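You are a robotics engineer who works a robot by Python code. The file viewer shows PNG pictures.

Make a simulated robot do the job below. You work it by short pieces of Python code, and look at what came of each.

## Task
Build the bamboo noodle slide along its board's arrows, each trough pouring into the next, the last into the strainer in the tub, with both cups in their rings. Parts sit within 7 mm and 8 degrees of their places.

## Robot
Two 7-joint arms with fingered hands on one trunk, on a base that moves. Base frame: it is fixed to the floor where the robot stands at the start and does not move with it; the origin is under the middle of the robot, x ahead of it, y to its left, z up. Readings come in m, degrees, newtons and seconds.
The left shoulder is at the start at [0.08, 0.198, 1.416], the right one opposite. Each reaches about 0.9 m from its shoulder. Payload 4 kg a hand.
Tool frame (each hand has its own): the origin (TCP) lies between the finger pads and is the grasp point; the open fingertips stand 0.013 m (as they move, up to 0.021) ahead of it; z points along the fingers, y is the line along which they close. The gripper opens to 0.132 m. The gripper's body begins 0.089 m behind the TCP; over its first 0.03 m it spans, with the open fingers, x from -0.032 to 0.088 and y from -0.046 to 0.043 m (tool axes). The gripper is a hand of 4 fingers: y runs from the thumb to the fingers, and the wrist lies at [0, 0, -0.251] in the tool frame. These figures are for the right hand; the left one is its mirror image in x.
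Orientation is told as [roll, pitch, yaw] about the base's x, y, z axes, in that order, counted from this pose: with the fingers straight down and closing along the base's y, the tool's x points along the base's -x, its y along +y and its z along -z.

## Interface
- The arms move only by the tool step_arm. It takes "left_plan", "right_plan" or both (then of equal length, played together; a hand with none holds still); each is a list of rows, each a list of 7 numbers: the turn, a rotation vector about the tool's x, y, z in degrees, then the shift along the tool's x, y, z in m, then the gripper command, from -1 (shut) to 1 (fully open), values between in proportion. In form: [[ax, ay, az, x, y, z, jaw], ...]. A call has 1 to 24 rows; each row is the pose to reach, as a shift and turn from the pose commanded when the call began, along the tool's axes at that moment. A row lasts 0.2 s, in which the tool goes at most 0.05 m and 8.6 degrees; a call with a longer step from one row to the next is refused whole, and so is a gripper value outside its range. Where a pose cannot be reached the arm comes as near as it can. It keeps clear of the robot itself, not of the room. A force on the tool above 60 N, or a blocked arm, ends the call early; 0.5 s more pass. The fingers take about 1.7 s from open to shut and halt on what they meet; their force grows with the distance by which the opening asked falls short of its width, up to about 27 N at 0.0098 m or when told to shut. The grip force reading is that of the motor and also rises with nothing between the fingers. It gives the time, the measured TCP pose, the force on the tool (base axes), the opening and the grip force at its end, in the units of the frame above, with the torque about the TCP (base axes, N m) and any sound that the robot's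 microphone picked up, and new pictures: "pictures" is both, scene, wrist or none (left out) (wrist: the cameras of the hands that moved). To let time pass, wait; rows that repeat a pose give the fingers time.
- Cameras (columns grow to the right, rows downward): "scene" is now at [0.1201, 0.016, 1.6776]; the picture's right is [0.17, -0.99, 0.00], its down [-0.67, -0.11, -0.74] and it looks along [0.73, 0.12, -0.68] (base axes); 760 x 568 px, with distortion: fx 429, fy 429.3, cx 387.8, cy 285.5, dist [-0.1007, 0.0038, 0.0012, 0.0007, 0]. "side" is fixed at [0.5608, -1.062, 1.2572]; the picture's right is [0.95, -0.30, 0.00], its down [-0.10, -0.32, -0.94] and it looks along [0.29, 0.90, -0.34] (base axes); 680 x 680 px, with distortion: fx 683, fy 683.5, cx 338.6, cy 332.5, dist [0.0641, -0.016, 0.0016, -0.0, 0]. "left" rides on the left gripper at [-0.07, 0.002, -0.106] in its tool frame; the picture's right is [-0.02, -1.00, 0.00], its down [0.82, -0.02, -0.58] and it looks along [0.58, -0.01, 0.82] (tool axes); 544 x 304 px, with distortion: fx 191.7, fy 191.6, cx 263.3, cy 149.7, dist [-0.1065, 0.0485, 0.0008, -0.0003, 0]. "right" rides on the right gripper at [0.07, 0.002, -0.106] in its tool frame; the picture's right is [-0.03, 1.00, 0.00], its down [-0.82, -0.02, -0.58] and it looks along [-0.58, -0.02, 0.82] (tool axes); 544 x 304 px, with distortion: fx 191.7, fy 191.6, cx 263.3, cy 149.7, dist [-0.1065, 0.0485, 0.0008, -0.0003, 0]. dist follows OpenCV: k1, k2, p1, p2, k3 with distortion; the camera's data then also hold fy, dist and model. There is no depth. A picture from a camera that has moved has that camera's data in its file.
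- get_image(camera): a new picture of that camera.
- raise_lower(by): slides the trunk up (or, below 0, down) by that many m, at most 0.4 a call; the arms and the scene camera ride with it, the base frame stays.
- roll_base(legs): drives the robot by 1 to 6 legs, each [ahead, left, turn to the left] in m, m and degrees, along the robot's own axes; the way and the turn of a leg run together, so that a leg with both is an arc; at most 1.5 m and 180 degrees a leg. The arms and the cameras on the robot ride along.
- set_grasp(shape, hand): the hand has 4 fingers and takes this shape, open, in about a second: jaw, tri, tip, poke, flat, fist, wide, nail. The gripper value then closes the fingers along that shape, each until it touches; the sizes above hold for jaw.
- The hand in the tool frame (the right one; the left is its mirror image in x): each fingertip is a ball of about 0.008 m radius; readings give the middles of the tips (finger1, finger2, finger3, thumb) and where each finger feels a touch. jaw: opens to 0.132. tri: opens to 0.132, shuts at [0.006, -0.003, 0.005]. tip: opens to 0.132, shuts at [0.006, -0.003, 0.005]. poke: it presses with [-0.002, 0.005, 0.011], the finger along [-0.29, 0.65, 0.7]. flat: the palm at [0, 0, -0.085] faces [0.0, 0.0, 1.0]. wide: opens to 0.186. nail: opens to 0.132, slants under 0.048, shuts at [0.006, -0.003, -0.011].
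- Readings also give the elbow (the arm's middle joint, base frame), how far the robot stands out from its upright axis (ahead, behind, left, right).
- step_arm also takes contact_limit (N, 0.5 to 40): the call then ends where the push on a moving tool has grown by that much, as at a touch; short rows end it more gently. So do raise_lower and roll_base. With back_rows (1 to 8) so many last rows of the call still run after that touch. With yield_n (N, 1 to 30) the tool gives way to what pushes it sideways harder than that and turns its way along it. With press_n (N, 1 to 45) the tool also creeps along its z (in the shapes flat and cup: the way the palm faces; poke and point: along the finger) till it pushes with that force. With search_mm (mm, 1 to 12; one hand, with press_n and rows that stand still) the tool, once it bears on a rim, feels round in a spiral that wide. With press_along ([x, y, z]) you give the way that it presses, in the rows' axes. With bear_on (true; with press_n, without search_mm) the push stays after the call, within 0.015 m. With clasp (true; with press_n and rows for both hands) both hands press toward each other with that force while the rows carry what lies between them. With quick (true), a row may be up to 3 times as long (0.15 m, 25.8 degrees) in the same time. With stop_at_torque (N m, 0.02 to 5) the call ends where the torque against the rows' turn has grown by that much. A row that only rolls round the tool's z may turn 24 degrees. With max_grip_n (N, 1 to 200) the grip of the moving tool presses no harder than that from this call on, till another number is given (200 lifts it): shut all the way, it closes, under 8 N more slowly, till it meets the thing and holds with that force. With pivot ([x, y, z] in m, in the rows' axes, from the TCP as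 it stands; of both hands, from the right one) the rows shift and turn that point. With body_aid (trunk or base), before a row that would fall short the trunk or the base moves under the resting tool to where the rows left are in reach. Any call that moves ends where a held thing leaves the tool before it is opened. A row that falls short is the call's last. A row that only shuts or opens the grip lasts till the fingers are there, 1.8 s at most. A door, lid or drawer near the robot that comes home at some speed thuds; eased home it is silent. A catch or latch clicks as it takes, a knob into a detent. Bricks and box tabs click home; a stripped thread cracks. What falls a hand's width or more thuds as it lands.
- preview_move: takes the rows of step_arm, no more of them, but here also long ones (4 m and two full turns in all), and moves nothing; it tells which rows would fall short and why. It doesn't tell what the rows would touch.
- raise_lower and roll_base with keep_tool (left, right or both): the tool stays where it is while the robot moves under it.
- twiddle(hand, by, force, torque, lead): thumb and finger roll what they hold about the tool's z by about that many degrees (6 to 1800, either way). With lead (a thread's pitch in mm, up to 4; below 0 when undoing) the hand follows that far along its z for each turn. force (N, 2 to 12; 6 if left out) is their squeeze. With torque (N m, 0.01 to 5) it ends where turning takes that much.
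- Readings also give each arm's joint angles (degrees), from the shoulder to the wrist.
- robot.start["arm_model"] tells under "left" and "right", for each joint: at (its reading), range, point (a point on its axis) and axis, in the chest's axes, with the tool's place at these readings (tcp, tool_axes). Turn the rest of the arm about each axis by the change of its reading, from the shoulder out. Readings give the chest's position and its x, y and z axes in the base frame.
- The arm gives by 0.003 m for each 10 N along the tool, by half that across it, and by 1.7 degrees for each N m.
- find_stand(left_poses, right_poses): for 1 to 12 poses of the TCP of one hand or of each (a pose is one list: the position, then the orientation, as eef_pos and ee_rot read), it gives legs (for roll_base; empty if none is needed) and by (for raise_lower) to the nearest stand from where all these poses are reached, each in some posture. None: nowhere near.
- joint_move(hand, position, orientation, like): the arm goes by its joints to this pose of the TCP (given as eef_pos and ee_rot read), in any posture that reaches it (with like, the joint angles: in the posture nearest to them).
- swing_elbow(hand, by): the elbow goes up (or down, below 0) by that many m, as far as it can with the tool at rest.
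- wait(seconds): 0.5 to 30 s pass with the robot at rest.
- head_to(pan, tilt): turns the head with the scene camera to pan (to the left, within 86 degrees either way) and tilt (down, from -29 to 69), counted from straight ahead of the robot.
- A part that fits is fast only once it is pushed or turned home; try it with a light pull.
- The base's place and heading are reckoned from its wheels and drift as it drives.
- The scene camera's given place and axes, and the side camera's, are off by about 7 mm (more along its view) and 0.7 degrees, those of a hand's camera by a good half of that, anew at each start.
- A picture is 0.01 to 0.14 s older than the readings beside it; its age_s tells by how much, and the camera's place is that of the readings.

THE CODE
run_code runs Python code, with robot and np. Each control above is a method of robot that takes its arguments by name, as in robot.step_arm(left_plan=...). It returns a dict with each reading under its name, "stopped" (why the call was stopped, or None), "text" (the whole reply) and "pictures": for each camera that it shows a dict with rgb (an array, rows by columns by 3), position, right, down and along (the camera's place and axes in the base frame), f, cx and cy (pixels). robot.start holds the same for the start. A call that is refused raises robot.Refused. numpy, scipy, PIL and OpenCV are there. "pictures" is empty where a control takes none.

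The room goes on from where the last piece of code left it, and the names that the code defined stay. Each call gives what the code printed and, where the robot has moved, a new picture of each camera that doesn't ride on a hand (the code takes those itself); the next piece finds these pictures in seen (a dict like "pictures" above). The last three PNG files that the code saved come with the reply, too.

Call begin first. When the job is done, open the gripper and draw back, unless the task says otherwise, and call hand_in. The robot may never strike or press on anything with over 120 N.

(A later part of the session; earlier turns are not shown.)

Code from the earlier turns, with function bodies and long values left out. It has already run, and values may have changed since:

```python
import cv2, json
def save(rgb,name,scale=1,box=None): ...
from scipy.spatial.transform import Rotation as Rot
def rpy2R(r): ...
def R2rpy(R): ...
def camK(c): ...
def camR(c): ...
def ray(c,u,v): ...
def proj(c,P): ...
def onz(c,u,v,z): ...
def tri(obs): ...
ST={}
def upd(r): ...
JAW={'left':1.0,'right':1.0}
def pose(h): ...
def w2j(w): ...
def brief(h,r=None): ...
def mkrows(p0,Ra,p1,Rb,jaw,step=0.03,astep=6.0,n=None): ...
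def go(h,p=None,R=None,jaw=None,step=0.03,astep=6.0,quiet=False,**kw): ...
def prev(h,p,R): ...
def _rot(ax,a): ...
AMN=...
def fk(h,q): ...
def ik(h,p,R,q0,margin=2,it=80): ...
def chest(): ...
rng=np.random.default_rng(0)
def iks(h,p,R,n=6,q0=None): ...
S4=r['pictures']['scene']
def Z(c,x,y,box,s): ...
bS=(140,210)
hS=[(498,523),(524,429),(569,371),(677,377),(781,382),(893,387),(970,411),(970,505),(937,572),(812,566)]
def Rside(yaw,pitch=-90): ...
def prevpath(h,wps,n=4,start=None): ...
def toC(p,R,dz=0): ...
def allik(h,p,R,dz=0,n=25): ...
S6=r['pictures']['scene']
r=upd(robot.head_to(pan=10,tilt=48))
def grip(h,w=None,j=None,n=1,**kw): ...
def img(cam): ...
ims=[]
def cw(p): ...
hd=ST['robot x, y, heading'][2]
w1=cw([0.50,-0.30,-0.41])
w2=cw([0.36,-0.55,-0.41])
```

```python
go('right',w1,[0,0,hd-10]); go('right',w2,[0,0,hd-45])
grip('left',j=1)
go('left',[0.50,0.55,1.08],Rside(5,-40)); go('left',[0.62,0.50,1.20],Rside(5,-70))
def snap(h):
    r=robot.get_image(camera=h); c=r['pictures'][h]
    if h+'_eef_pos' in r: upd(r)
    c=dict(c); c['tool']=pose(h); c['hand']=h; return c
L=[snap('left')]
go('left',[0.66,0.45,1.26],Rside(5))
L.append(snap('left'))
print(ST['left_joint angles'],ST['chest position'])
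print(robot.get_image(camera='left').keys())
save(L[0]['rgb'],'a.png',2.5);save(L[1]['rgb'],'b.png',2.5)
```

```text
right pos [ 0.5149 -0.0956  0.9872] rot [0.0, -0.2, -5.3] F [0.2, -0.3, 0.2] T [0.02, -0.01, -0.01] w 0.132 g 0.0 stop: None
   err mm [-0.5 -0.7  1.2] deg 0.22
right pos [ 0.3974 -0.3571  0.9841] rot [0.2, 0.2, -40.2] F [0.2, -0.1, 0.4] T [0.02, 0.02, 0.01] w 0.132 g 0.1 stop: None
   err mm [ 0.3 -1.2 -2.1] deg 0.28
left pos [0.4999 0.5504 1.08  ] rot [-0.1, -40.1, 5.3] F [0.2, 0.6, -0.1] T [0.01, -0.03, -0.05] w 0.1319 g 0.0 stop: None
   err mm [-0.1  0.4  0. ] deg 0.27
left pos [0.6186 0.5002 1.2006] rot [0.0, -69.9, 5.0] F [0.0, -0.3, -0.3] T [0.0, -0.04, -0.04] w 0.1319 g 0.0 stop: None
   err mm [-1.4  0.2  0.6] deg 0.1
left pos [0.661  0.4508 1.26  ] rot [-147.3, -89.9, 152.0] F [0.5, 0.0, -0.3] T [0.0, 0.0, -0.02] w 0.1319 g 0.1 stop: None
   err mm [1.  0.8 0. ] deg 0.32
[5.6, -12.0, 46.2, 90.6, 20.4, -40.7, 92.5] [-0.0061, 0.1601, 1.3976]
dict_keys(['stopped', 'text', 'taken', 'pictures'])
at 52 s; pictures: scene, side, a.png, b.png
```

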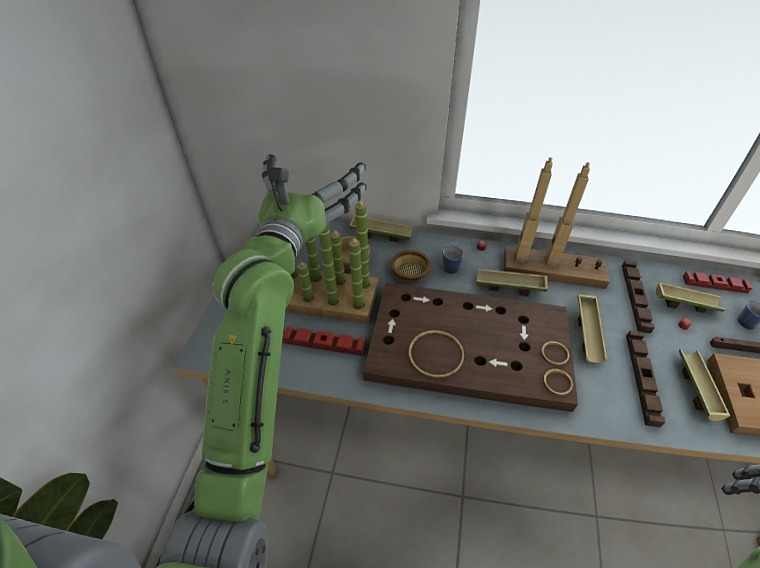

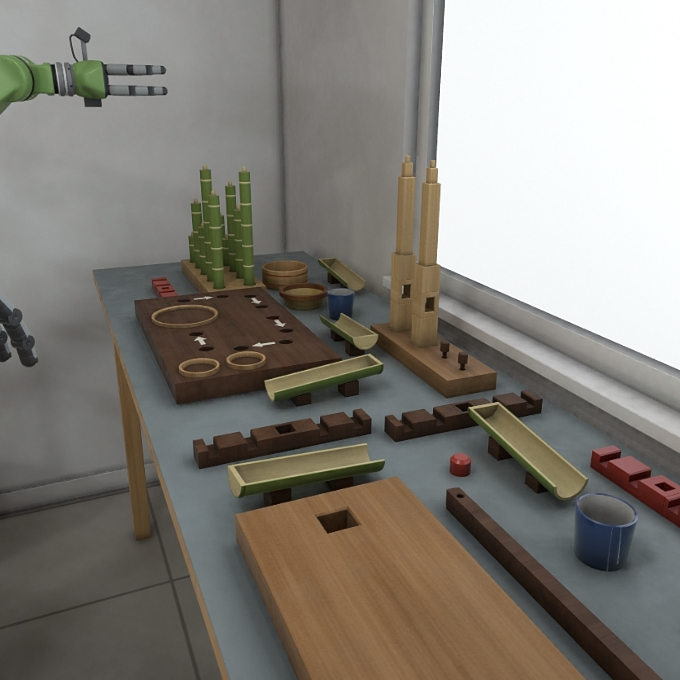

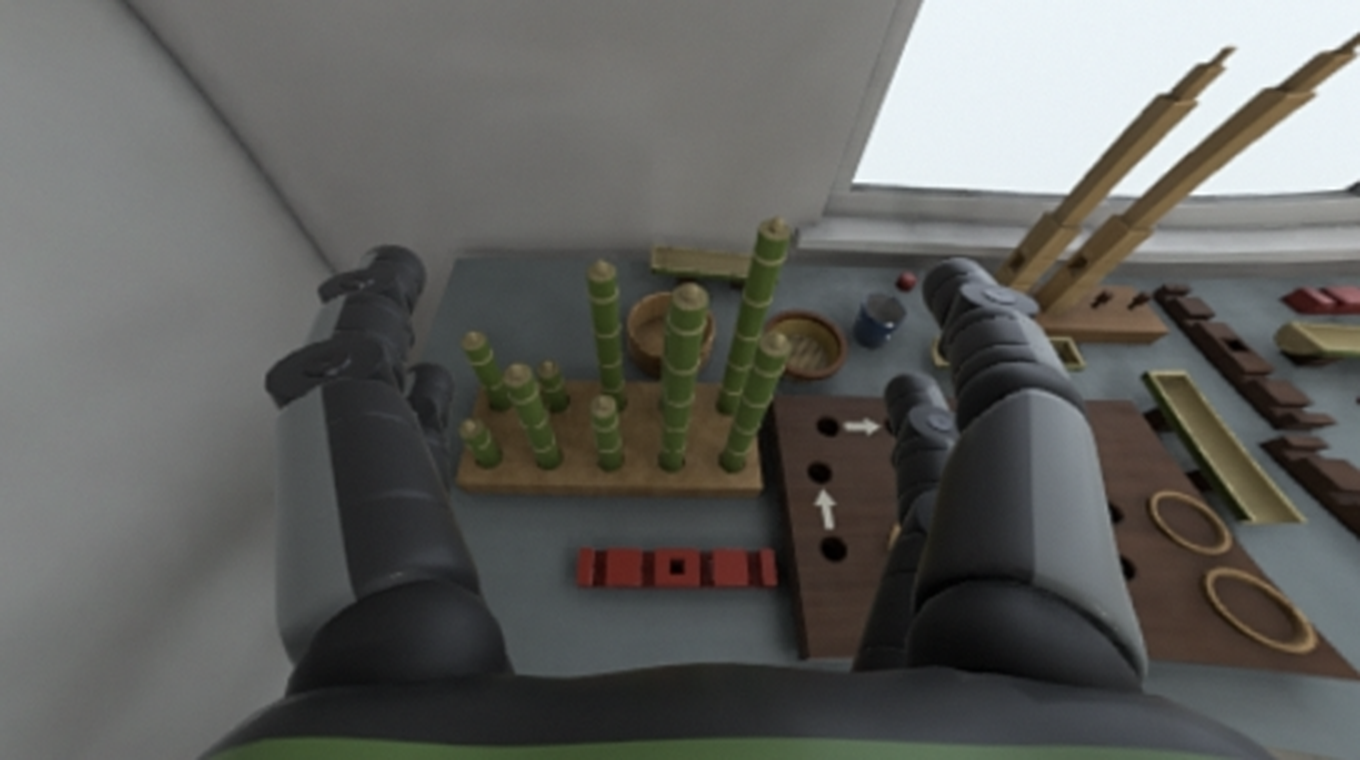

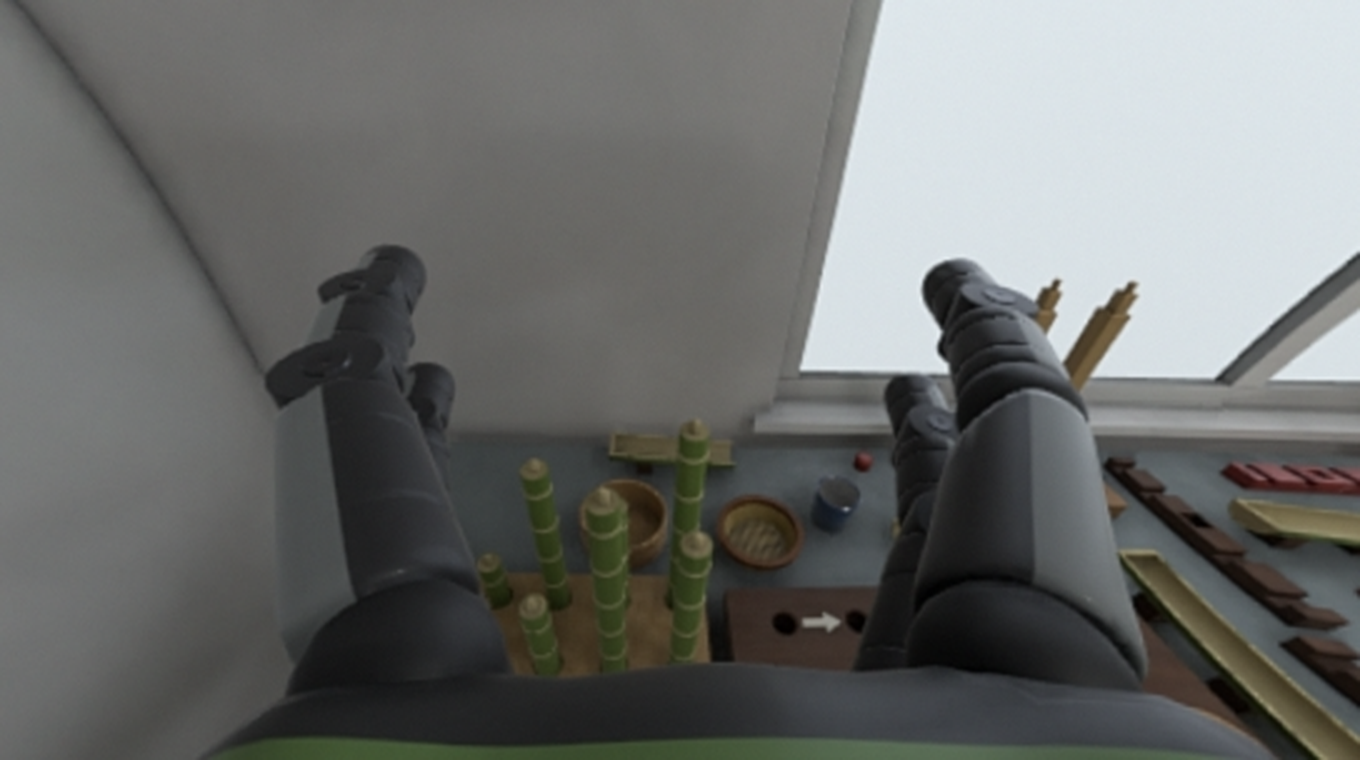

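```python
go('left',[0.66,0.25,1.26],Rside(-10,-80))
r=upd(robot.raise_lower(by=-0.22)); brief('left'); print(ST['chest position'],ST['left_joint angles'],ST['left_elbow'])
CAL=[]
def calshot(p,R):
    t=prevpath('left',[(p,R)])
    if 'every row' not in t: print('SKIP',p,t); return
    go('left',p,R,quiet=True); upd(robot.wait(seconds=0.5)); CAL.append(snap('left')); print(len(CAL)-1,ST['left_joint angles'],ST['left_elbow'])
calshot([0.62,0.22,1.02],Rside(-10,-70))
calshot([0.66,0.28,0.96],Rside(5,-70))
calshot([0.68,0.16,0.96],Rside(-25,-75))
calshot([0.66,0.08,0.95],Rside(-15,-60))
calshot([0.62,0.12,0.95],Rside(-45,-70))
calshot([0.58,0.22,0.95],Rside(-20,-85))
def montage(cs,name,cols=2,scale=1.4):
    ims=[c['rgb'] if isinstance(c,dict) else c for c in cs]
    while len(ims)%cols: ims.append(np.zeros_like(ims[0]))
    save(np.vstack([np.hstack(ims[i:i+cols]) for i in range(0,len(ims),cols)]),name,scale)
montage(CAL,'a.png')
```

```text
left pos [0.6607 0.2498 1.2594] rot [1.6, -80.0, -11.4] F [-1.1, 0.4, 0.1] T [-0.03, -0.02, 0.01] w 0.1319 g 0.0 stop: None
   err mm [ 0.7 -0.2 -0.6] deg 0.33
left pos [0.6603 0.2518 1.0389] rot [1.7, -80.0, -11.4] F [-0.7, -0.1, -0.2] T [-0.03, 0.01, 0.0] w 0.1319 g 0.0 stop: None
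[-0.0071, 0.1595, 1.18] [-16.0, -8.9, 50.8, 89.0, 14.1, -59.2, 107.0] [0.1658, 0.3427, 0.9104]
0 [-22.2, -13.1, 57.3, 90.3, 14.1, -76.5, 117.4] [0.1556, 0.3342, 0.918]
1 [-20.5, -9.4, 49.0, 84.1, -4.7, -66.6, 128.7] [0.1573, 0.3367, 0.907]
2 [-19.0, -2.6, 44.6, 76.7, 28.1, -51.9, 90.4] [0.1805, 0.3346, 0.9099]
3 [-34.7, 5.4, 50.2, 65.9, 6.8, -74.2, 124.6] [0.2059, 0.2808, 0.9485]
4 [-16.1, -6.1, 49.5, 76.9, 56.5, -70.4, 75.9] [0.1768, 0.3385, 0.9123]
5 [-16.1, -28.9, 45.7, 97.9, 26.5, -35.6, 83.1] [0.0581, 0.3631, 0.8794]
at 69 s; pictures: scene, side, a.png
```

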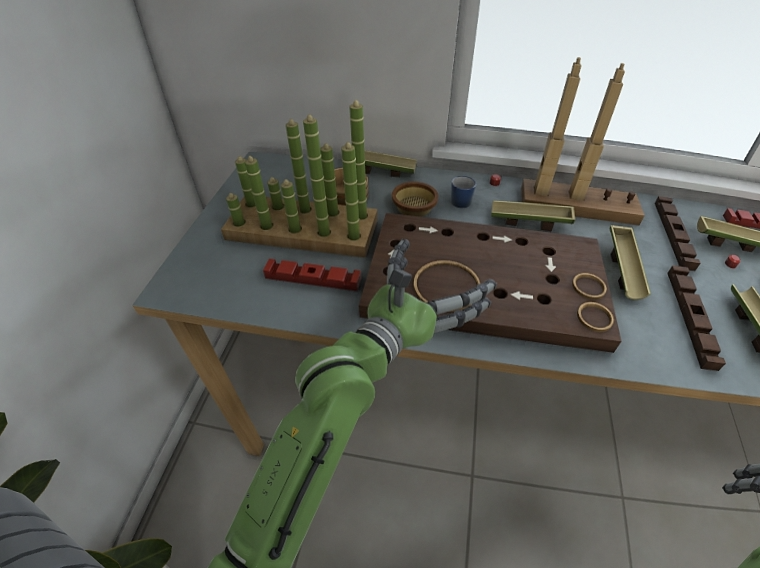

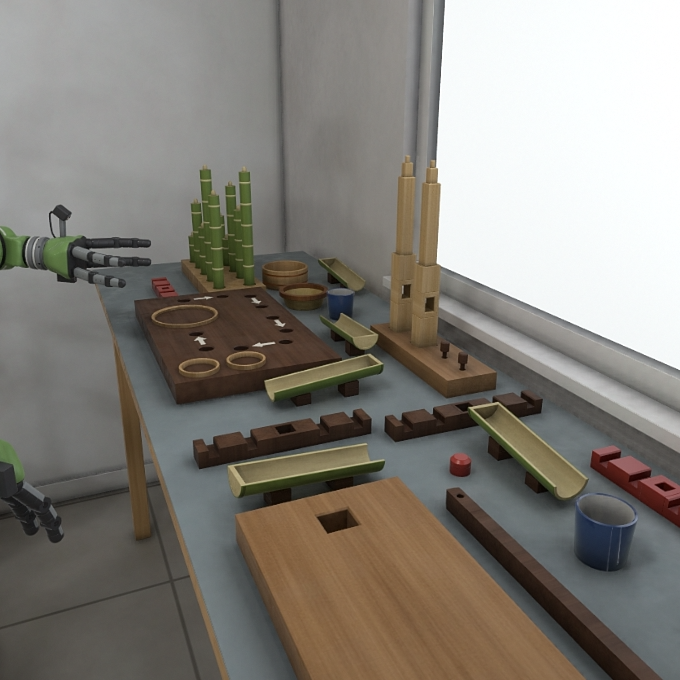

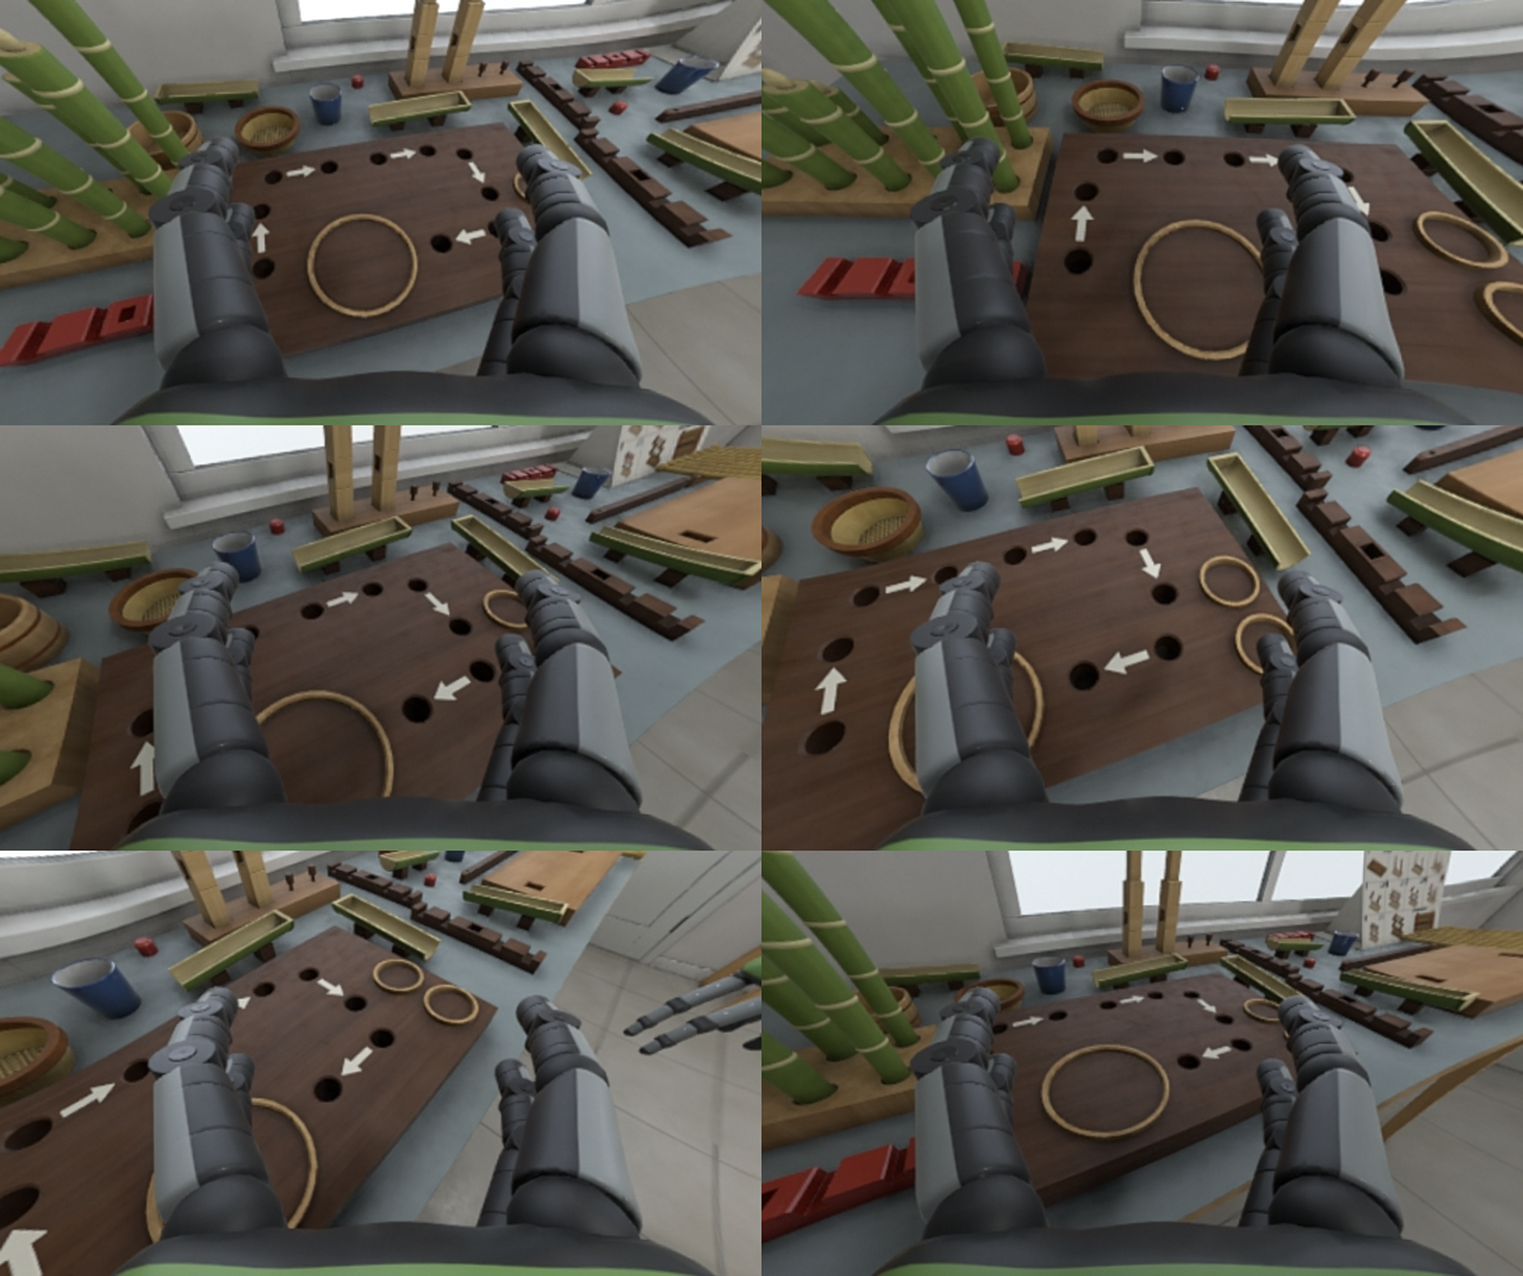

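```python
from scipy.optimize import least_squares
from scipy import ndimage as ndi
def projn(c,P):
    P=np.asarray(P,float); q=(P-c['position'])@camR(c); x=q[...,0]/q[...,2]; y=q[...,1]/q[...,2]
    k1,k2,p1,p2,k3=c['dist']; r2=x*x+y*y; f=1+k1*r2+k2*r2**2+k3*r2**3
    xd=x*f+2*p1*x*y+p2*(r2+2*x*x); yd=y*f+p1*(r2+2*y*y)+2*p2*x*y
    return np.stack([c['f']*xd+c['cx'],c['fy']*yd+c['cy']],-1)
def samp(c,P,order=1):
    uv=projn(c,P); im=c['rgb'].astype(np.float32)
    return np.stack([ndi.map_coordinates(im[...,k],[uv[...,1],uv[...,0]],order=order,mode='constant',cval=0) for k in range(3)],-1)
def ortho(c,ctr,half=0.03,res=0.0005,z=None,order=3):
    hx,hy=(half,half) if np.isscalar(half) else half
    gx=np.arange(hx,-hx-1e-9,-res); gy=np.arange(hy,-hy-1e-9,-res); X,Y=np.meshgrid(gx,gy,indexing='ij')
    P=np.stack([ctr[0]+X,ctr[1]+Y,np.full_like(X,ctr[2] if z is None else z)],-1)
    return np.clip(samp(c,P,order),0,255),P
CORR={'left':np.zeros(6),'right':np.zeros(6),'scene':np.zeros(6),'side':np.zeros(6)}
def corr(c,d):
    Rc=Rot.from_matrix(camR(c)).as_matrix(); R2=Rc@Rot.from_rotvec(np.radians(d[3:])).as_matrix(); e=dict(c)
    e['position']=np.array(c['position'])+Rc@d[:3]*0.001; e['right'],e['down'],e['along']=R2.T; return e
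def C(c,name=None): return corr(c,CORR[name or c['hand']])
def findhole(c,P0,r=0.0125,search=0.012):
    im,P=ortho(c,P0,search+r+0.006,0.0005,order=1); g=im[...,0]
    n=int((r+0.005)/0.0005); yy,xx=np.mgrid[-n:n+1,-n:n+1]; rr=np.hypot(xx,yy)*0.0005
    k=((rr>r+0.001)&(rr<r+0.004))*1.; k/=k.sum(); ki=(rr<r-0.001)*1.; k-=ki/ki.sum()
    sc=cv2.matchTemplate(g.astype(np.float32),k.astype(np.float32),cv2.TM_CCOEFF_NORMED); i,j=np.unravel_index(sc.argmax(),sc.shape); ctr=P[i+n,j+n].copy(); s=sc.max()
    for it in range(2):
        th=np.linspace(0,2*np.pi,48,endpoint=False); rs=np.arange(r-0.005,r+0.005,0.0002)
        Q=ctr+np.stack([np.outer(np.cos(th),rs),np.outer(np.sin(th),rs),np.zeros((48,len(rs)))],-1)
        v=samp(c,Q)[...,0]; d=np.clip(np.gradient(ndi.gaussian_filter1d(v,2,axis=1),axis=1),0,None)**2
        re=(d*rs).sum(1)/(d.sum(1)+1e-9)
        f=least_squares(lambda a:(a[0]*np.cos(th)+a[1]*np.sin(th)+a[2]-re)*1000,[0,0,r],loss='soft_l1',f_scale=0.3)
        ctr[:2]+=f.x[:2]
    return ctr,f.x[2],s,np.sqrt(np.mean(f.fun**2))
def findarrow(c,P0):
    im,P=ortho(c,P0,0.032,0.0005,order=1); b=im[...,2]; bg=np.median(b); m=b>(bg+b.max())/2
    lab,n=ndi.label(m)
    if n==0: return None
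    cs=ndi.center_of_mass(m,lab,range(1,n+1)); ar=ndi.sum(m,lab,range(1,n+1)); k=np.argmax(ar)
    mm=ndi.binary_dilation(lab==k+1,iterations=6); w=np.clip(b-bg-8,0,None)*mm
    return (P*w[...,None]).sum((0,1))/w.sum(),ar[k]*0.25,b.max(),np.std(b[~mm])
H=np.array([onz(*Z(S4,*hS[i],bS,3.5),0.835) for i in range(10)])
for n,c in enumerate(CAL):
    print(n)
    for i in range(10):
        uv=projn(c,H[i])
        if not(8<uv[0]<536 and 8<uv[1]<260): continue
        p,rr,s,e=findhole(c,H[i]); print('   h',i+1,np.round((p-H[i])[:2]*1000,1),round(rr*1000,1),round(float(s),2),round(e,2))
    for i in range(5):
        a=findarrow(c,(H[2*i]+H[2*i+1])/2)
        if a: print('   a',i+1,np.round((a[0]-(H[2*i]+H[2*i+1])/2)[:2]*1000,1),np.round(a[1:],1))
```

```text
0
   h 1 [-9.1 -6. ] 12.3 0.24 2.21
   h 2 [-3.7  9.8] 12.7 0.32 2.47
   h 3 [16.  -8.2] 12.3 0.13 2.1
   h 4 [-12.2  13.4] 11.5 0.24 1.61
   h 5 [-5.7 10.2] 12.0 0.3 1.27
   h 6 [-11.4   8.8] 10.7 0.24 1.83
   h 7 [-5.3  3.1] 12.9 0.28 2.87
   h 8 [-16.4  -9.3] 12.5 0.3 2.22
   h 9 [  2.5 -13.4] 11.9 0.35 1.93
   h 10 [-3.7  4.4] 12.7 0.34 1.82
   a 1 [20.3 -9.3] [254.8 169.   23. ]
   a 2 [26.3 -7.2] [364.5 172.8  10.3]
   a 3 [27.7 -7.3] [308.2 192.   13.8]
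   a 4 [21.8 -9.6] [259.2 198.9  18.8]
   a 5 [26.6 -9.4] [372.2 193.5  13.3]
1
   h 1 [-4.9  6.8] 11.9 0.22 1.56
   h 2 [-1.9  7.8] 11.0 0.21 1.95
   h 3 [14.4 -9.7] 11.5 0.08 1.96
   h 4 [-14.2   4.1] 11.9 0.28 1.58
   h 5 [-3.6 -2.7] 12.4 0.32 1.74
   h 6 [-0.1  1.8] 11.8 0.32 1.95
   h 7 [-7.6 14.7] 9.5 0.06 3.94
   h 8 [-14.6  -2.2] 13.3 0.14 2.21
   h 9 [-5.3 -5.7] 12.0 0.27 1.83
   h 10 [-9.9 13.4] 12.4 0.31 1.84
   a 1 [20.6 -8.8] [250.5 161.   11.6]
   a 2 [27.3 -6.5] [339.  171.   10.9]
   a 3 [28.4 -6.7] [247.2 192.9  18.5]
   a 4 [-17.1  15.3] [897.  199.6  46.8]
   a 5 [  5.5 -16.2] [1816.5  155.9   18. ]
2
   h 2 [13.9 -3.6] 12.5 0.31 2.28
   h 3 [ 2.2 15.3] 11.8 0.18 2.68
   h 4 [-2.5  1.8] 11.7 0.37 2.58
   h 5 [-6.3  5.2] 12.7 0.25 1.42
   h 6 [-10.5   9.6] 11.4 0.26 1.55
   h 7 [-13.7  13.7] 11.5 0.35 2.06
   h 8 [ 9.5 12.9] 11.9 0.07 1.14
   h 9 [-14.6 -15.7] 11.2 0.19 3.57
   h 10 [-5.7  2.1] 12.8 0.36 1.37
   a 1 [19.3 -8.6] [279.8 134.2  24.7]
   a 2 [-0.9 23.7] [939.  117.   13.1]
   a 3 [27.8 -9.4] [313.2 174.6  13.5]
   a 4 [ 21.2 -12.6] [273.8 182.6  17.5]
   a 5 [ 25.  -11.5] [392.  175.6  13. ]
3
   h 1 [ -6.8 -13. ] 11.5 0.35 1.62
   h 2 [-3.1  8.9] 11.3 0.23 1.89
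   h 3 [15.1 -4.9] 12.3 0.12 2.26
   h 4 [-15.6  14.3] 11.8 0.28 1.95
   h 5 [-0.6 17.5] 11.0 0.22 2.95
   h 6 [-10.6   5.7] 11.0 0.2 2.3
   h 7 [-4.8  2.7] 13.4 0.28 1.9
   h 8 [15.3 -6.3] 12.0 0.04 1.59
   h 9 [ 0.2 12.8] 13.4 0.27 1.63
   h 10 [-4.1  3. ] 13.1 0.23 1.35
   a 1 [20.  -7.8] [282.2 176.3  14.6]
   a 2 [26.7 -5.9] [368.8 178.4   9.9]
   a 3 [28.1 -7.5] [299.5 201.6  13.2]
   a 4 [ 21.6 -10.2] [262.5 207.9  19.3]
   a 5 [ 26.1 -10.3] [376.2 188.4  11.3]
4
   h 3 [ 15.5 -10. ] 13.1 0.2 2.32
   h 4 [-12.1  -0.8] 11.8 0.25 1.78
   h 5 [ -6.5 -14.9] 11.1 0.28 2.09
   h 6 [-14.4   4.4] 11.7 0.22 2.49
   h 7 [-5.4  2.2] 14.1 0.28 2.71
   h 8 [16.  -9.6] 12.3 0.09 1.76
   h 9 [-9.7 -0.7] 12.2 0.34 1.45
   h 10 [-6.5 -4.7] 12.3 0.27 1.68
   a 1 [ 21.2 -11. ] [246.5 173.7  12.8]
   a 2 [24.7 -8.6] [390.5 172.    9.8]
   a 3 [ 26.7 -20.5] [142.8 196.   14.5]
   a 4 [ 20.5 -11.8] [278.  205.5  20. ]
   a 5 [ 24.5 -11. ] [399.5 195.8  14.4]
5
   h 1 [8.5 8.8] 11.5 0.33 1.83
   h 2 [-12.9  15.2] 12.3 0.24 3.62
   h 3 [-1.6  1.9] 11.0 0.27 2.01
   h 4 [-15.6   5.5] 11.6 0.23 1.68
   h 5 [ -6.6 -14. ] 10.3 0.38 1.66
   h 6 [-10.    3.1] 11.2 0.29 1.34
   h 7 [-5.6 -0.3] 12.3 0.27 1.47
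   h 8 [ 8.1 12.9] 11.4 0.05 2.53
   h 9 [ 8.9 16.7] 12.8 0.17 2.49
   h 10 [-4.1  1.8] 13.0 0.38 1.16
   a 1 [-8.9 26.9] [519.  103.   14.8]
   a 2 [26.7 -8.2] [361.5 155.4  11.2]
   a 3 [ 28.3 -10.3] [245.8 173.9  14.6]
   a 4 [ 22.3 -13.3] [250.5 180.7  19.2]
   a 5 [ 26.3 -11.9] [374.8 174.8  14.6]
at 69 s; pictures: none, as the robot has not moved
```

```python
for i in range(5):
    obs=[]
    for n,c in enumerate(CAL):
        a=findarrow(c,(H[2*i]+H[2*i+1])/2+[0.024,-0.009,0])
        if a and 240<a[1]<480 and a[3]<12 and a[2]>130: obs.append((c,*projn(c,a[0])))
    if len(obs)>1: print(i,len(obs),tri(obs),(H[2*i]+H[2*i+1])/2)
ims=[ortho(c,[0.73,0.16,0.835],(0.16,0.26),0.001)[0] for c in (CAL[0],CAL[3])]
save(np.vstack(ims),'a.png',2)
```

```text
0 2 (array([0.7191, 0.3309, 0.837 ]), [0.0007, 0.0007]) [0.694  0.3399 0.835 ]
1 5 (array([0.8191, 0.2785, 0.8363]), [0.0003, 0.0012, 0.0006, 0.0015, 0.0009]) [0.7932 0.287  0.835 ]
2 4 (array([0.8325, 0.123 , 0.8374]), [0.0015, 0.0007, 0.0002, 0.0009]) [0.8053 0.1326 0.835 ]
3 2 (array([0.7838, 0.0189, 0.8327]), [0.0004, 0.0004]) [0.754  0.0323 0.835 ]
4 5 (array([0.6801, 0.0747, 0.8369]), [0.002, 0.0009, 0.0007, 0.0013, 0.0006]) [0.6549 0.0847 0.835 ]
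at 69 s; pictures: a.png
```

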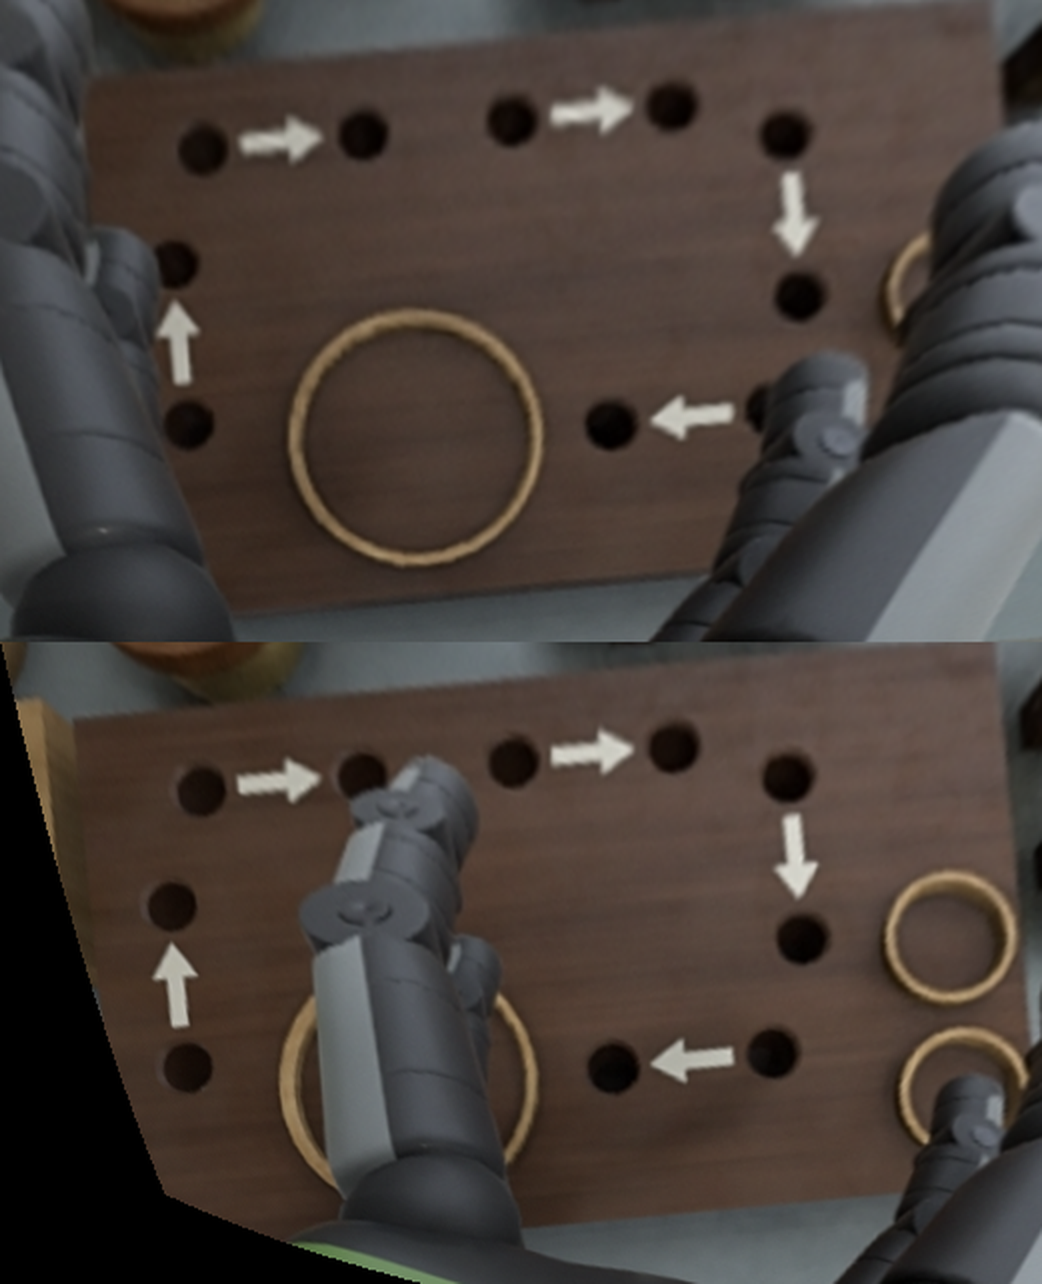

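```python
H+= [0.026,-0.009,0.001]
def Rroll(yaw,pitch,roll): return Rside(yaw,pitch)@Rot.from_euler('z',roll,degrees=True).as_matrix()
calshot([0.66,0.16,0.97],Rroll(-20,-65,30))
calshot([0.68,0.14,0.97],Rroll(-20,-65,-35))
calshot([0.68,0.16,0.95],Rroll(-15,-45,-20))
calshot([0.74,0.10,0.92],Rside(-25,-75))
calshot([0.75,0.24,0.93],Rside(-10,-75))
calshot([0.64,0.08,0.91],Rside(-25,-70))
def detect(c,cc,H):
    out=[]
    for i in range(10):
        uv=projn(cc,H[i])
        if not(8<uv[0]<c['rgb'].shape[1]-8 and 8<uv[1]<c['rgb'].shape[0]-8) or (H[i]-cc['position'])@cc['along']<0.05: continue
        p,rr,s,e=findhole(cc,H[i],search=0.007)
        if s>0.8 and e<0.5: out.append((i,projn(cc,p),rr))
    return out
OBS=[detect(c,c,H) for c in CAL]
print([[o[0]+1 for o in ob] for ob in OBS]); print(np.round([o[2]*1000 for ob in OBS for o in ob],1))
def BA(cams,OBS,H0,d0):
    n=len(cams)
    def res(x):
        d=x[:6]; Hh=np.c_[x[6:26].reshape(10,2),np.full(10,x[26])]; e=x[27:].reshape(n,6); out=[d[:3]/4,d[3:]/0.4,(e/np.array([.5,.5,.5,.07,.07,.07])).ravel(),(Hh-H0)[:,:2].ravel()/0.05]
        for c,ob,ee in zip(cams,OBS,e):
            cc=corr(c,d+ee)
            for i,uv,_ in ob: out.append((projn(cc,Hh[i])-uv)/0.25)
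        return np.concatenate(out)
    f=least_squares(res,np.r_[d0,H0[:,:2].ravel(),H0[0,2],np.zeros(6*n)],loss='soft_l1',f_scale=2,x_scale='jac')
    cov=np.linalg.inv(f.jac.T@f.jac); sd=np.sqrt(np.diag(cov)); x=f.x
    print('corr',x[:6],'sd',sd[:6],'z',x[26],sd[26],'px rms',0.25*np.sqrt(np.mean(f.fun[26+6*n:]**2)),'pose rms',np.sqrt(np.mean(x[27:].reshape(n,6)**2,0)))
    return x[:6],np.c_[x[6:26].reshape(10,2),np.full(10,x[26])]
CORR['left'],H=BA(CAL,OBS,H,np.zeros(6))
OBS=[detect(c,C(c),H) for c in CAL]
CORR['left'],H=BA(CAL,OBS,H,CORR['left'])
print(H); print([np.linalg.norm(H[2*i]-H[2*i+1]) for i in range(5)])
montage(CAL[6:],'a.png')
```

```text
6 [-22.8, -4.0, 54.9, 74.8, 21.8, -71.2, 78.1] [0.1883, 0.3203, 0.9299]
7 [-24.7, -1.0, 57.3, 66.1, 18.3, -67.0, 143.4] [0.2006, 0.3099, 0.9446]
8 [-24.0, 11.7, 60.0, 52.0, 25.5, -94.4, 141.9] [0.2458, 0.2999, 0.9888]
9 [-24.1, 12.9, 37.2, 57.1, 20.0, -37.7, 89.6] [0.2344, 0.3031, 0.9254]
10 [-14.9, 5.1, 42.7, 63.2, 10.6, -41.2, 100.3] [0.2157, 0.3362, 0.9209]
11 [-31.5, -6.7, 49.2, 71.6, 10.5, -51.1, 106.3] [0.1643, 0.3123, 0.9078]
[[], [], [], [], [], [], [], [], [], [], [], []]
[]
Traceback (most recent call last):
  File "code16", line 32, in <module>
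    CORR['left'],H=BA(CAL,OBS,H,np.zeros(6))
                   ~~^^^^^^^^^^^^^^^^^^^^^^^
  File "code16", line 29, in BA
    cov=np.linalg.inv(f.jac.T@f.jac); sd=np.sqrt(np.diag(cov)); x=f.x
numpy.linalg.LinAlgError: Singular matrix
at 82 s; pictures: scene, side
```

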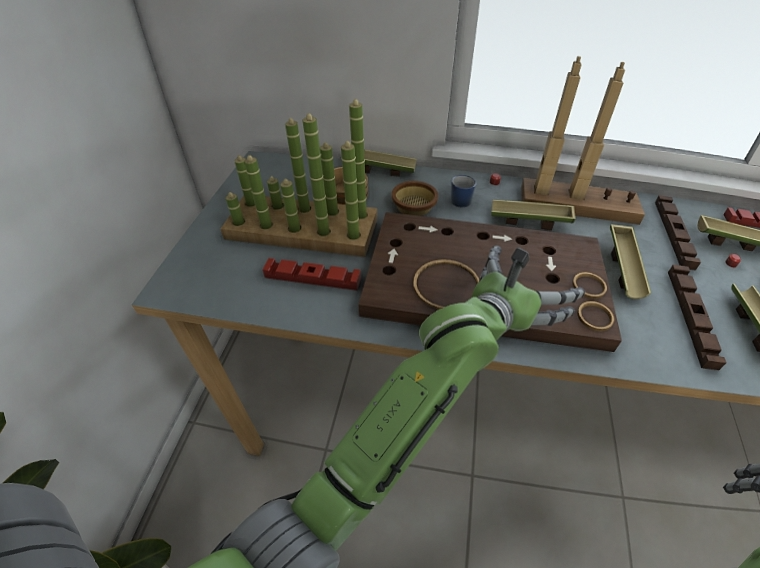

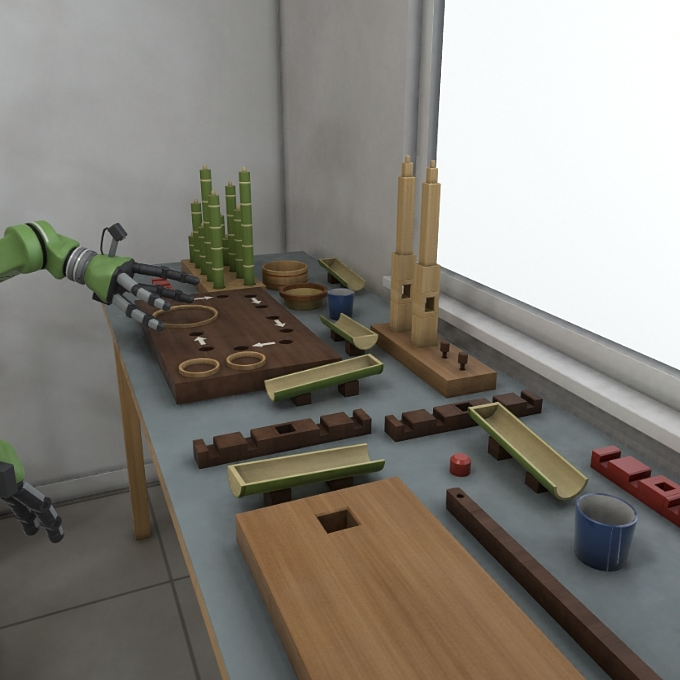

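```python
ims=[]
for n in (3,11,9,10):
    c=CAL[n]; row=[]
    for i in (2,4,6,7,8,9):
        p,rr,s,e=findhole(c,H[i],search=0.007); print(n,i+1,np.round((p-H[i])[:2]*1000,1),round(rr*1000,1),round(float(s),2),round(e,2))
        row.append(np.clip(ortho(c,H[i],0.022,0.0002)[0]*2,0,255))
    ims.append(np.hstack(row))
save(np.vstack(ims),'a.png')
```

```text
3 3 [-1.7  0.8] 12.3 0.75 0.4
3 5 [ 1.  -0.2] 12.4 0.73 0.36
3 7 [ 1.2 -0.2] 12.6 0.7 0.34
3 8 [1.6 0.2] 12.6 0.73 0.27
3 9 [ 0.1 -1.3] 12.6 0.73 0.21
3 10 [-0.4 -2.1] 12.7 0.72 0.16
11 3 [-3.6  2. ] 12.2 0.51 0.59
11 5 [ 4.9 -2.7] 10.0 0.45 2.06
11 7 [0.4 1.2] 12.9 0.67 0.59
11 8 [0.6 1.7] 12.7 0.71 0.29
11 9 [-1.2  0.4] 12.7 0.72 0.18
11 10 [-2.3 -0.5] 12.8 0.73 0.24
9 3 [-0.  -7.2] 10.5 0.28 2.03
9 5 [-0.1 -2.2] 11.9 0.61 1.25
9 7 [ 0.  -0.5] 12.8 0.7 0.33
9 8 [ 0.6 -0. ] 12.6 0.72 0.32
9 9 [-0.8 -1.3] 12.6 0.65 1.03
9 10 [-0.7 -2.1] 12.5 0.45 0.67
10 3 [-2.4  0.9] 12.6 0.74 0.29
10 5 [ 0.8 -0.5] 12.8 0.7 0.35
10 7 [-10.7 -10.3] 10.6 0.17 3.68
10 8 [-0.5 -6.5] 10.1 0.5 1.79
10 9 [-0.7 -1.9] 12.5 0.71 0.39
10 10 [-8.9  7.6] 12.2 0.25 1.51
at 82 s; pictures: a.png
```

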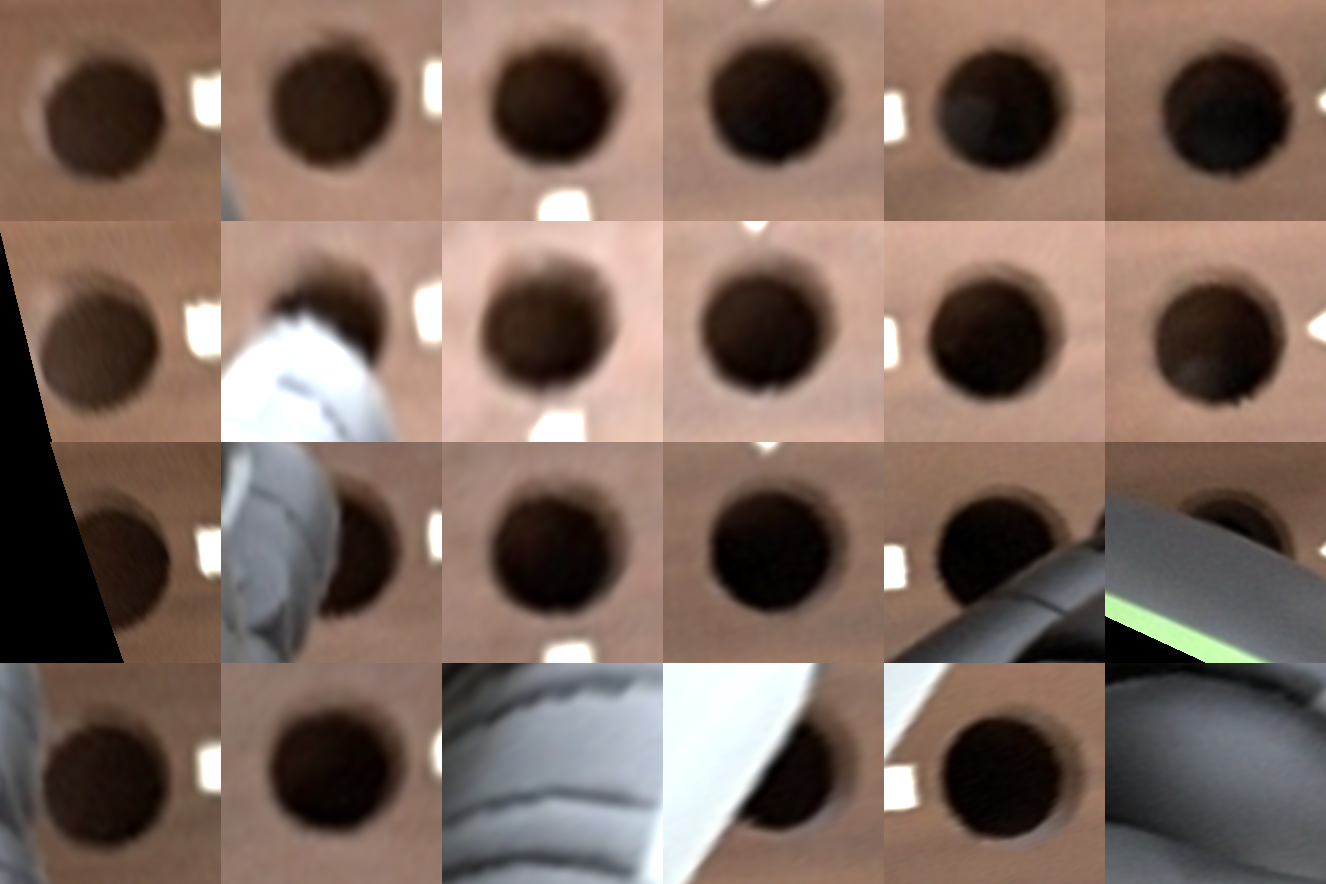

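```python
def detect(c,cc,H,search=0.007):
    out=[]
    for i in range(10):
        uv=projn(cc,H[i])
        if not(8<uv[0]<c['rgb'].shape[1]-8 and 8<uv[1]<c['rgb'].shape[0]-8) or (H[i]-cc['position'])@cc['along']<0.05: continue
        p,rr,s,e=findhole(cc,H[i],search=search)
        if s>0.66 and e<0.45 and 0.012<rr<0.0133: out.append((i,projn(cc,p),rr))
    return out
OBS=[detect(c,c,H) for c in CAL]
print([[o[0]+1 for o in ob] for ob in OBS])
CORR['left'],H=BA(CAL,OBS,H,np.zeros(6))
OBS=[detect(c,C(c),H) for c in CAL]
CORR['left'],H=BA(CAL,OBS,H,CORR['left'])
print(H); print([round(np.linalg.norm(H[2*i]-H[2*i+1]),4) for i in range(5)])
for i in range(5):
    obs=[]
    for n,c in enumerate(CAL):
        cc=C(c); a=findarrow(cc,(H[2*i]+H[2*i+1])/2+[0,0,.002])
        if a and 240<a[1]<480 and a[3]<12 and a[2]>130: obs.append((cc,*projn(cc,a[0])))
    if len(obs)>1: print(i,len(obs),tri(obs),(H[2*i]+H[2*i+1])/2)
# check with fingertips
c=CAL[-1]; cc=C(c); p,R=c['tool']
im=cv2.resize(c['rgb'],None,fx=3,fy=3,interpolation=cv2.INTER_CUBIC)
for t in ST['left_fingertips']:
    for k,col in ((c,(255,0,0)),(cc,(0,255,0))):
        P=p+R@t; uv=(projn(k,P)+.5)*3-.5; rad=0.008*192/np.linalg.norm(P-k['position'])*3
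        cv2.circle(im,tuple(np.round(uv).astype(int)),int(rad),col,1)
save(im,'a.png')
```

```text
[[1, 3, 4, 5, 6, 7, 8, 10], [1, 2, 3, 4, 5], [5, 6, 7, 8, 9, 10], [1, 2, 3, 5, 6, 7, 8, 9, 10], [6, 7, 8, 9, 10], [5, 8, 10], [1, 5, 6, 7, 8, 10], [3, 4, 5, 8, 9, 10], [1, 2, 3, 4, 5, 6, 7, 8, 9, 10], [6, 7, 8], [3, 4, 5, 6, 9], [4, 8, 9, 10]]
corr [-3.438   3.1858 -0.8992 -0.0863  0.1496  0.0343] sd [0.6713 0.7898 0.8546 0.1042 0.0855 0.1141] z 0.8357721000418232 0.0008991162025984675 px rms 0.08098189006078033 pose rms [0.3143 0.3244 0.3339 0.0267 0.0261 0.0211]
corr [-3.4426  3.2304 -0.9036 -0.0888  0.1494  0.0164] sd [0.6827 0.7974 0.855  0.1064 0.0907 0.1171] z 0.8358668919582106 0.0009097679336253328 px rms 0.08210045775393862 pose rms [0.3126 0.3223 0.3177 0.0266 0.0263 0.0164]
[[0.6741 0.3285 0.8359]
 [0.7533 0.3358 0.8359]
 [0.81   0.3209 0.8359]
 [0.8173 0.2415 0.8359]
 [0.8244 0.1673 0.8359]
 [0.8317 0.0878 0.8359]
 [0.817  0.0313 0.8359]
 [0.7374 0.0242 0.8359]
 [0.6807 0.039  0.8359]
 [0.6733 0.1183 0.8359]]
[np.float64(0.0796), np.float64(0.0797), np.float64(0.0798), np.float64(0.0799), np.float64(0.0796)]
0 4 (array([0.7147, 0.3327, 0.8374]), [0.0004, 0.0005, 0.0001, 0.0008]) [0.7137 0.3321 0.8359]
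1 11 (array([0.8146, 0.2814, 0.8363]), [0.0001, 0.0004, 0.0008, 0.0006, 0.0011, 0.0005, 0.0005, 0.001, 0.0005, 0.0002, 0.0015]) [0.8137 0.2812 0.8359]
2 8 (array([0.8294, 0.1265, 0.8362]), [0.0011, 0.0003, 0.0006, 0.0009, 0.0001, 0.0004, 0.0002, 0.0006]) [0.828  0.1276 0.8359]
3 5 (array([0.7777, 0.0271, 0.8364]), [0.0009, 0.0005, 0.0004, 0.0004, 0.0004]) [0.7772 0.0278 0.8359]
4 8 (array([0.6774, 0.0788, 0.836 ]), [0.0009, 0.0004, 0.0008, 0.0005, 0.0006, 0.0001, 0.0005, 0.0011]) [0.677  0.0787 0.8359]
at 82 s; pictures: a.png
```

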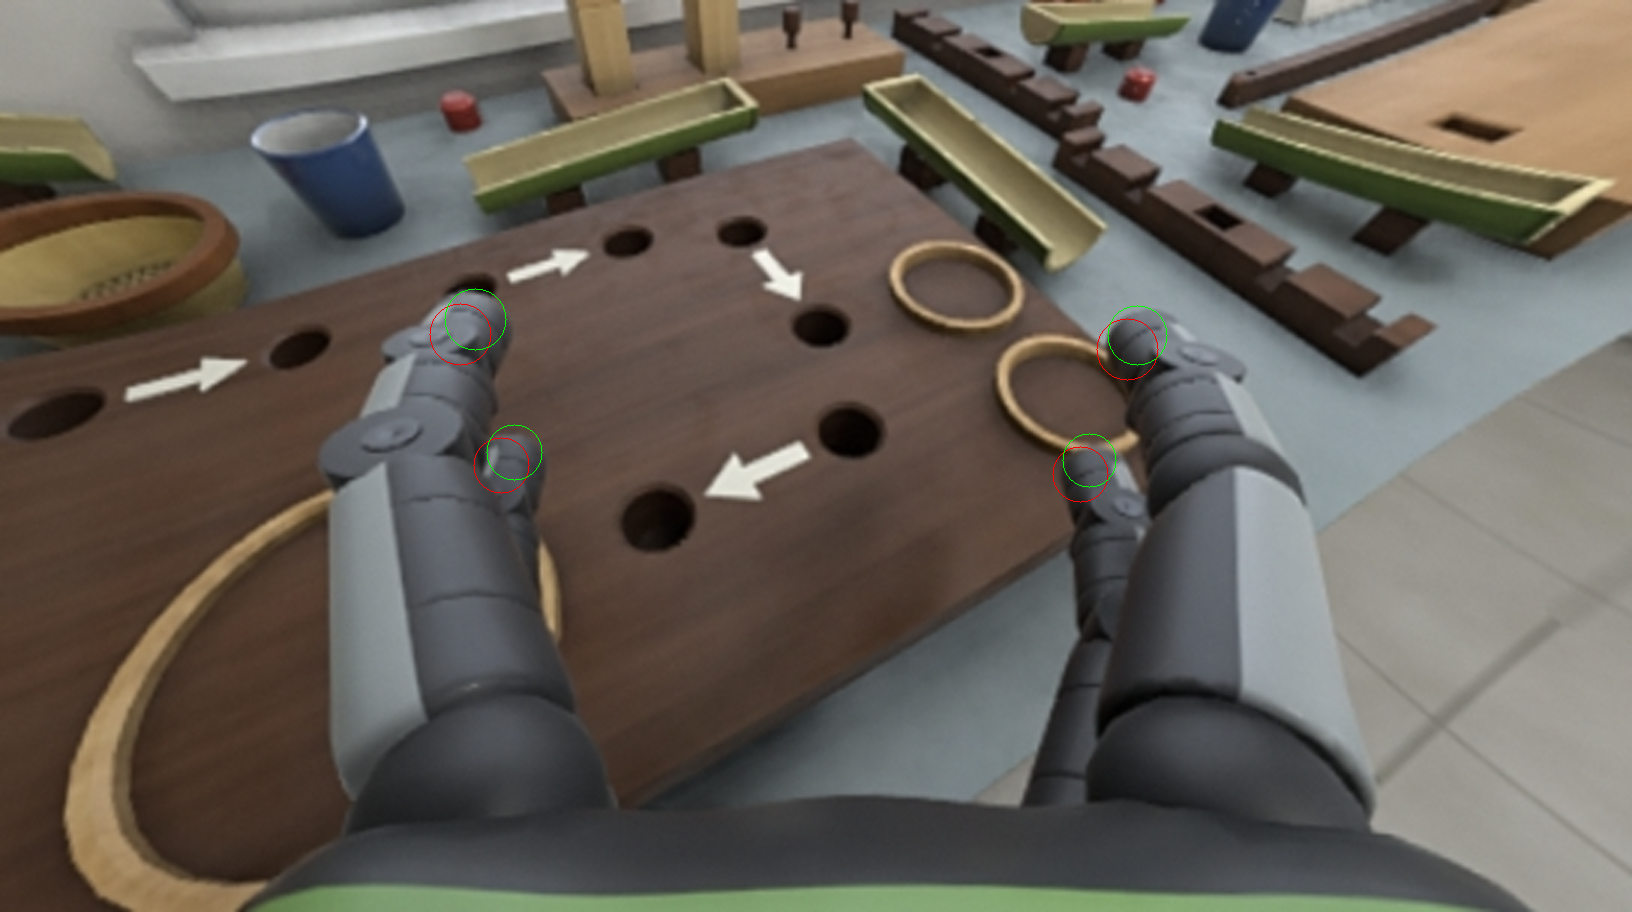

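```python
CAL1=list(CAL); CAL=[]
go('left',[0.62,0.15,0.98],Rside(-15,-75),quiet=True)
calshot([0.64,0.36,0.98],Rside(20,-75))
calshot([0.65,0.50,0.98],Rside(5,-75))
calshot([0.64,0.60,0.98],Rside(5,-75))
calshot([0.63,0.72,0.98],Rside(-5,-75))
SC=[img('scene')]
calshot([0.64,0.58,1.12],Rside(5,-70))
calshot([0.64,0.44,1.12],Rside(10,-70))
RK=list(CAL); montage(RK,'a.png')
```

```text
0 [-18.4, -14.4, 55.1, 84.0, -19.3, -69.5, 141.2] [0.1466, 0.3423, 0.9044]
1 [12.8, -15.1, 57.1, 81.5, 31.5, -58.0, 92.0] [0.1454, 0.3922, 0.9069]
2 [27.4, -7.4, 54.6, 74.6, 50.3, -62.5, 77.7] [0.1617, 0.4305, 0.9181]
3 [43.7, 15.8, 44.4, 54.0, 80.5, -77.4, 58.3] [0.1912, 0.5228, 0.9543]
4 [24.2, 4.0, 69.3, 68.8, 49.7, -88.8, 100.9] [0.2155, 0.4526, 0.9856]
5 [0.8, -6.0, 74.9, 77.3, 23.1, -91.2, 119.2] [0.2046, 0.3802, 0.9721]
at 97 s; pictures: scene, side, a.png
```

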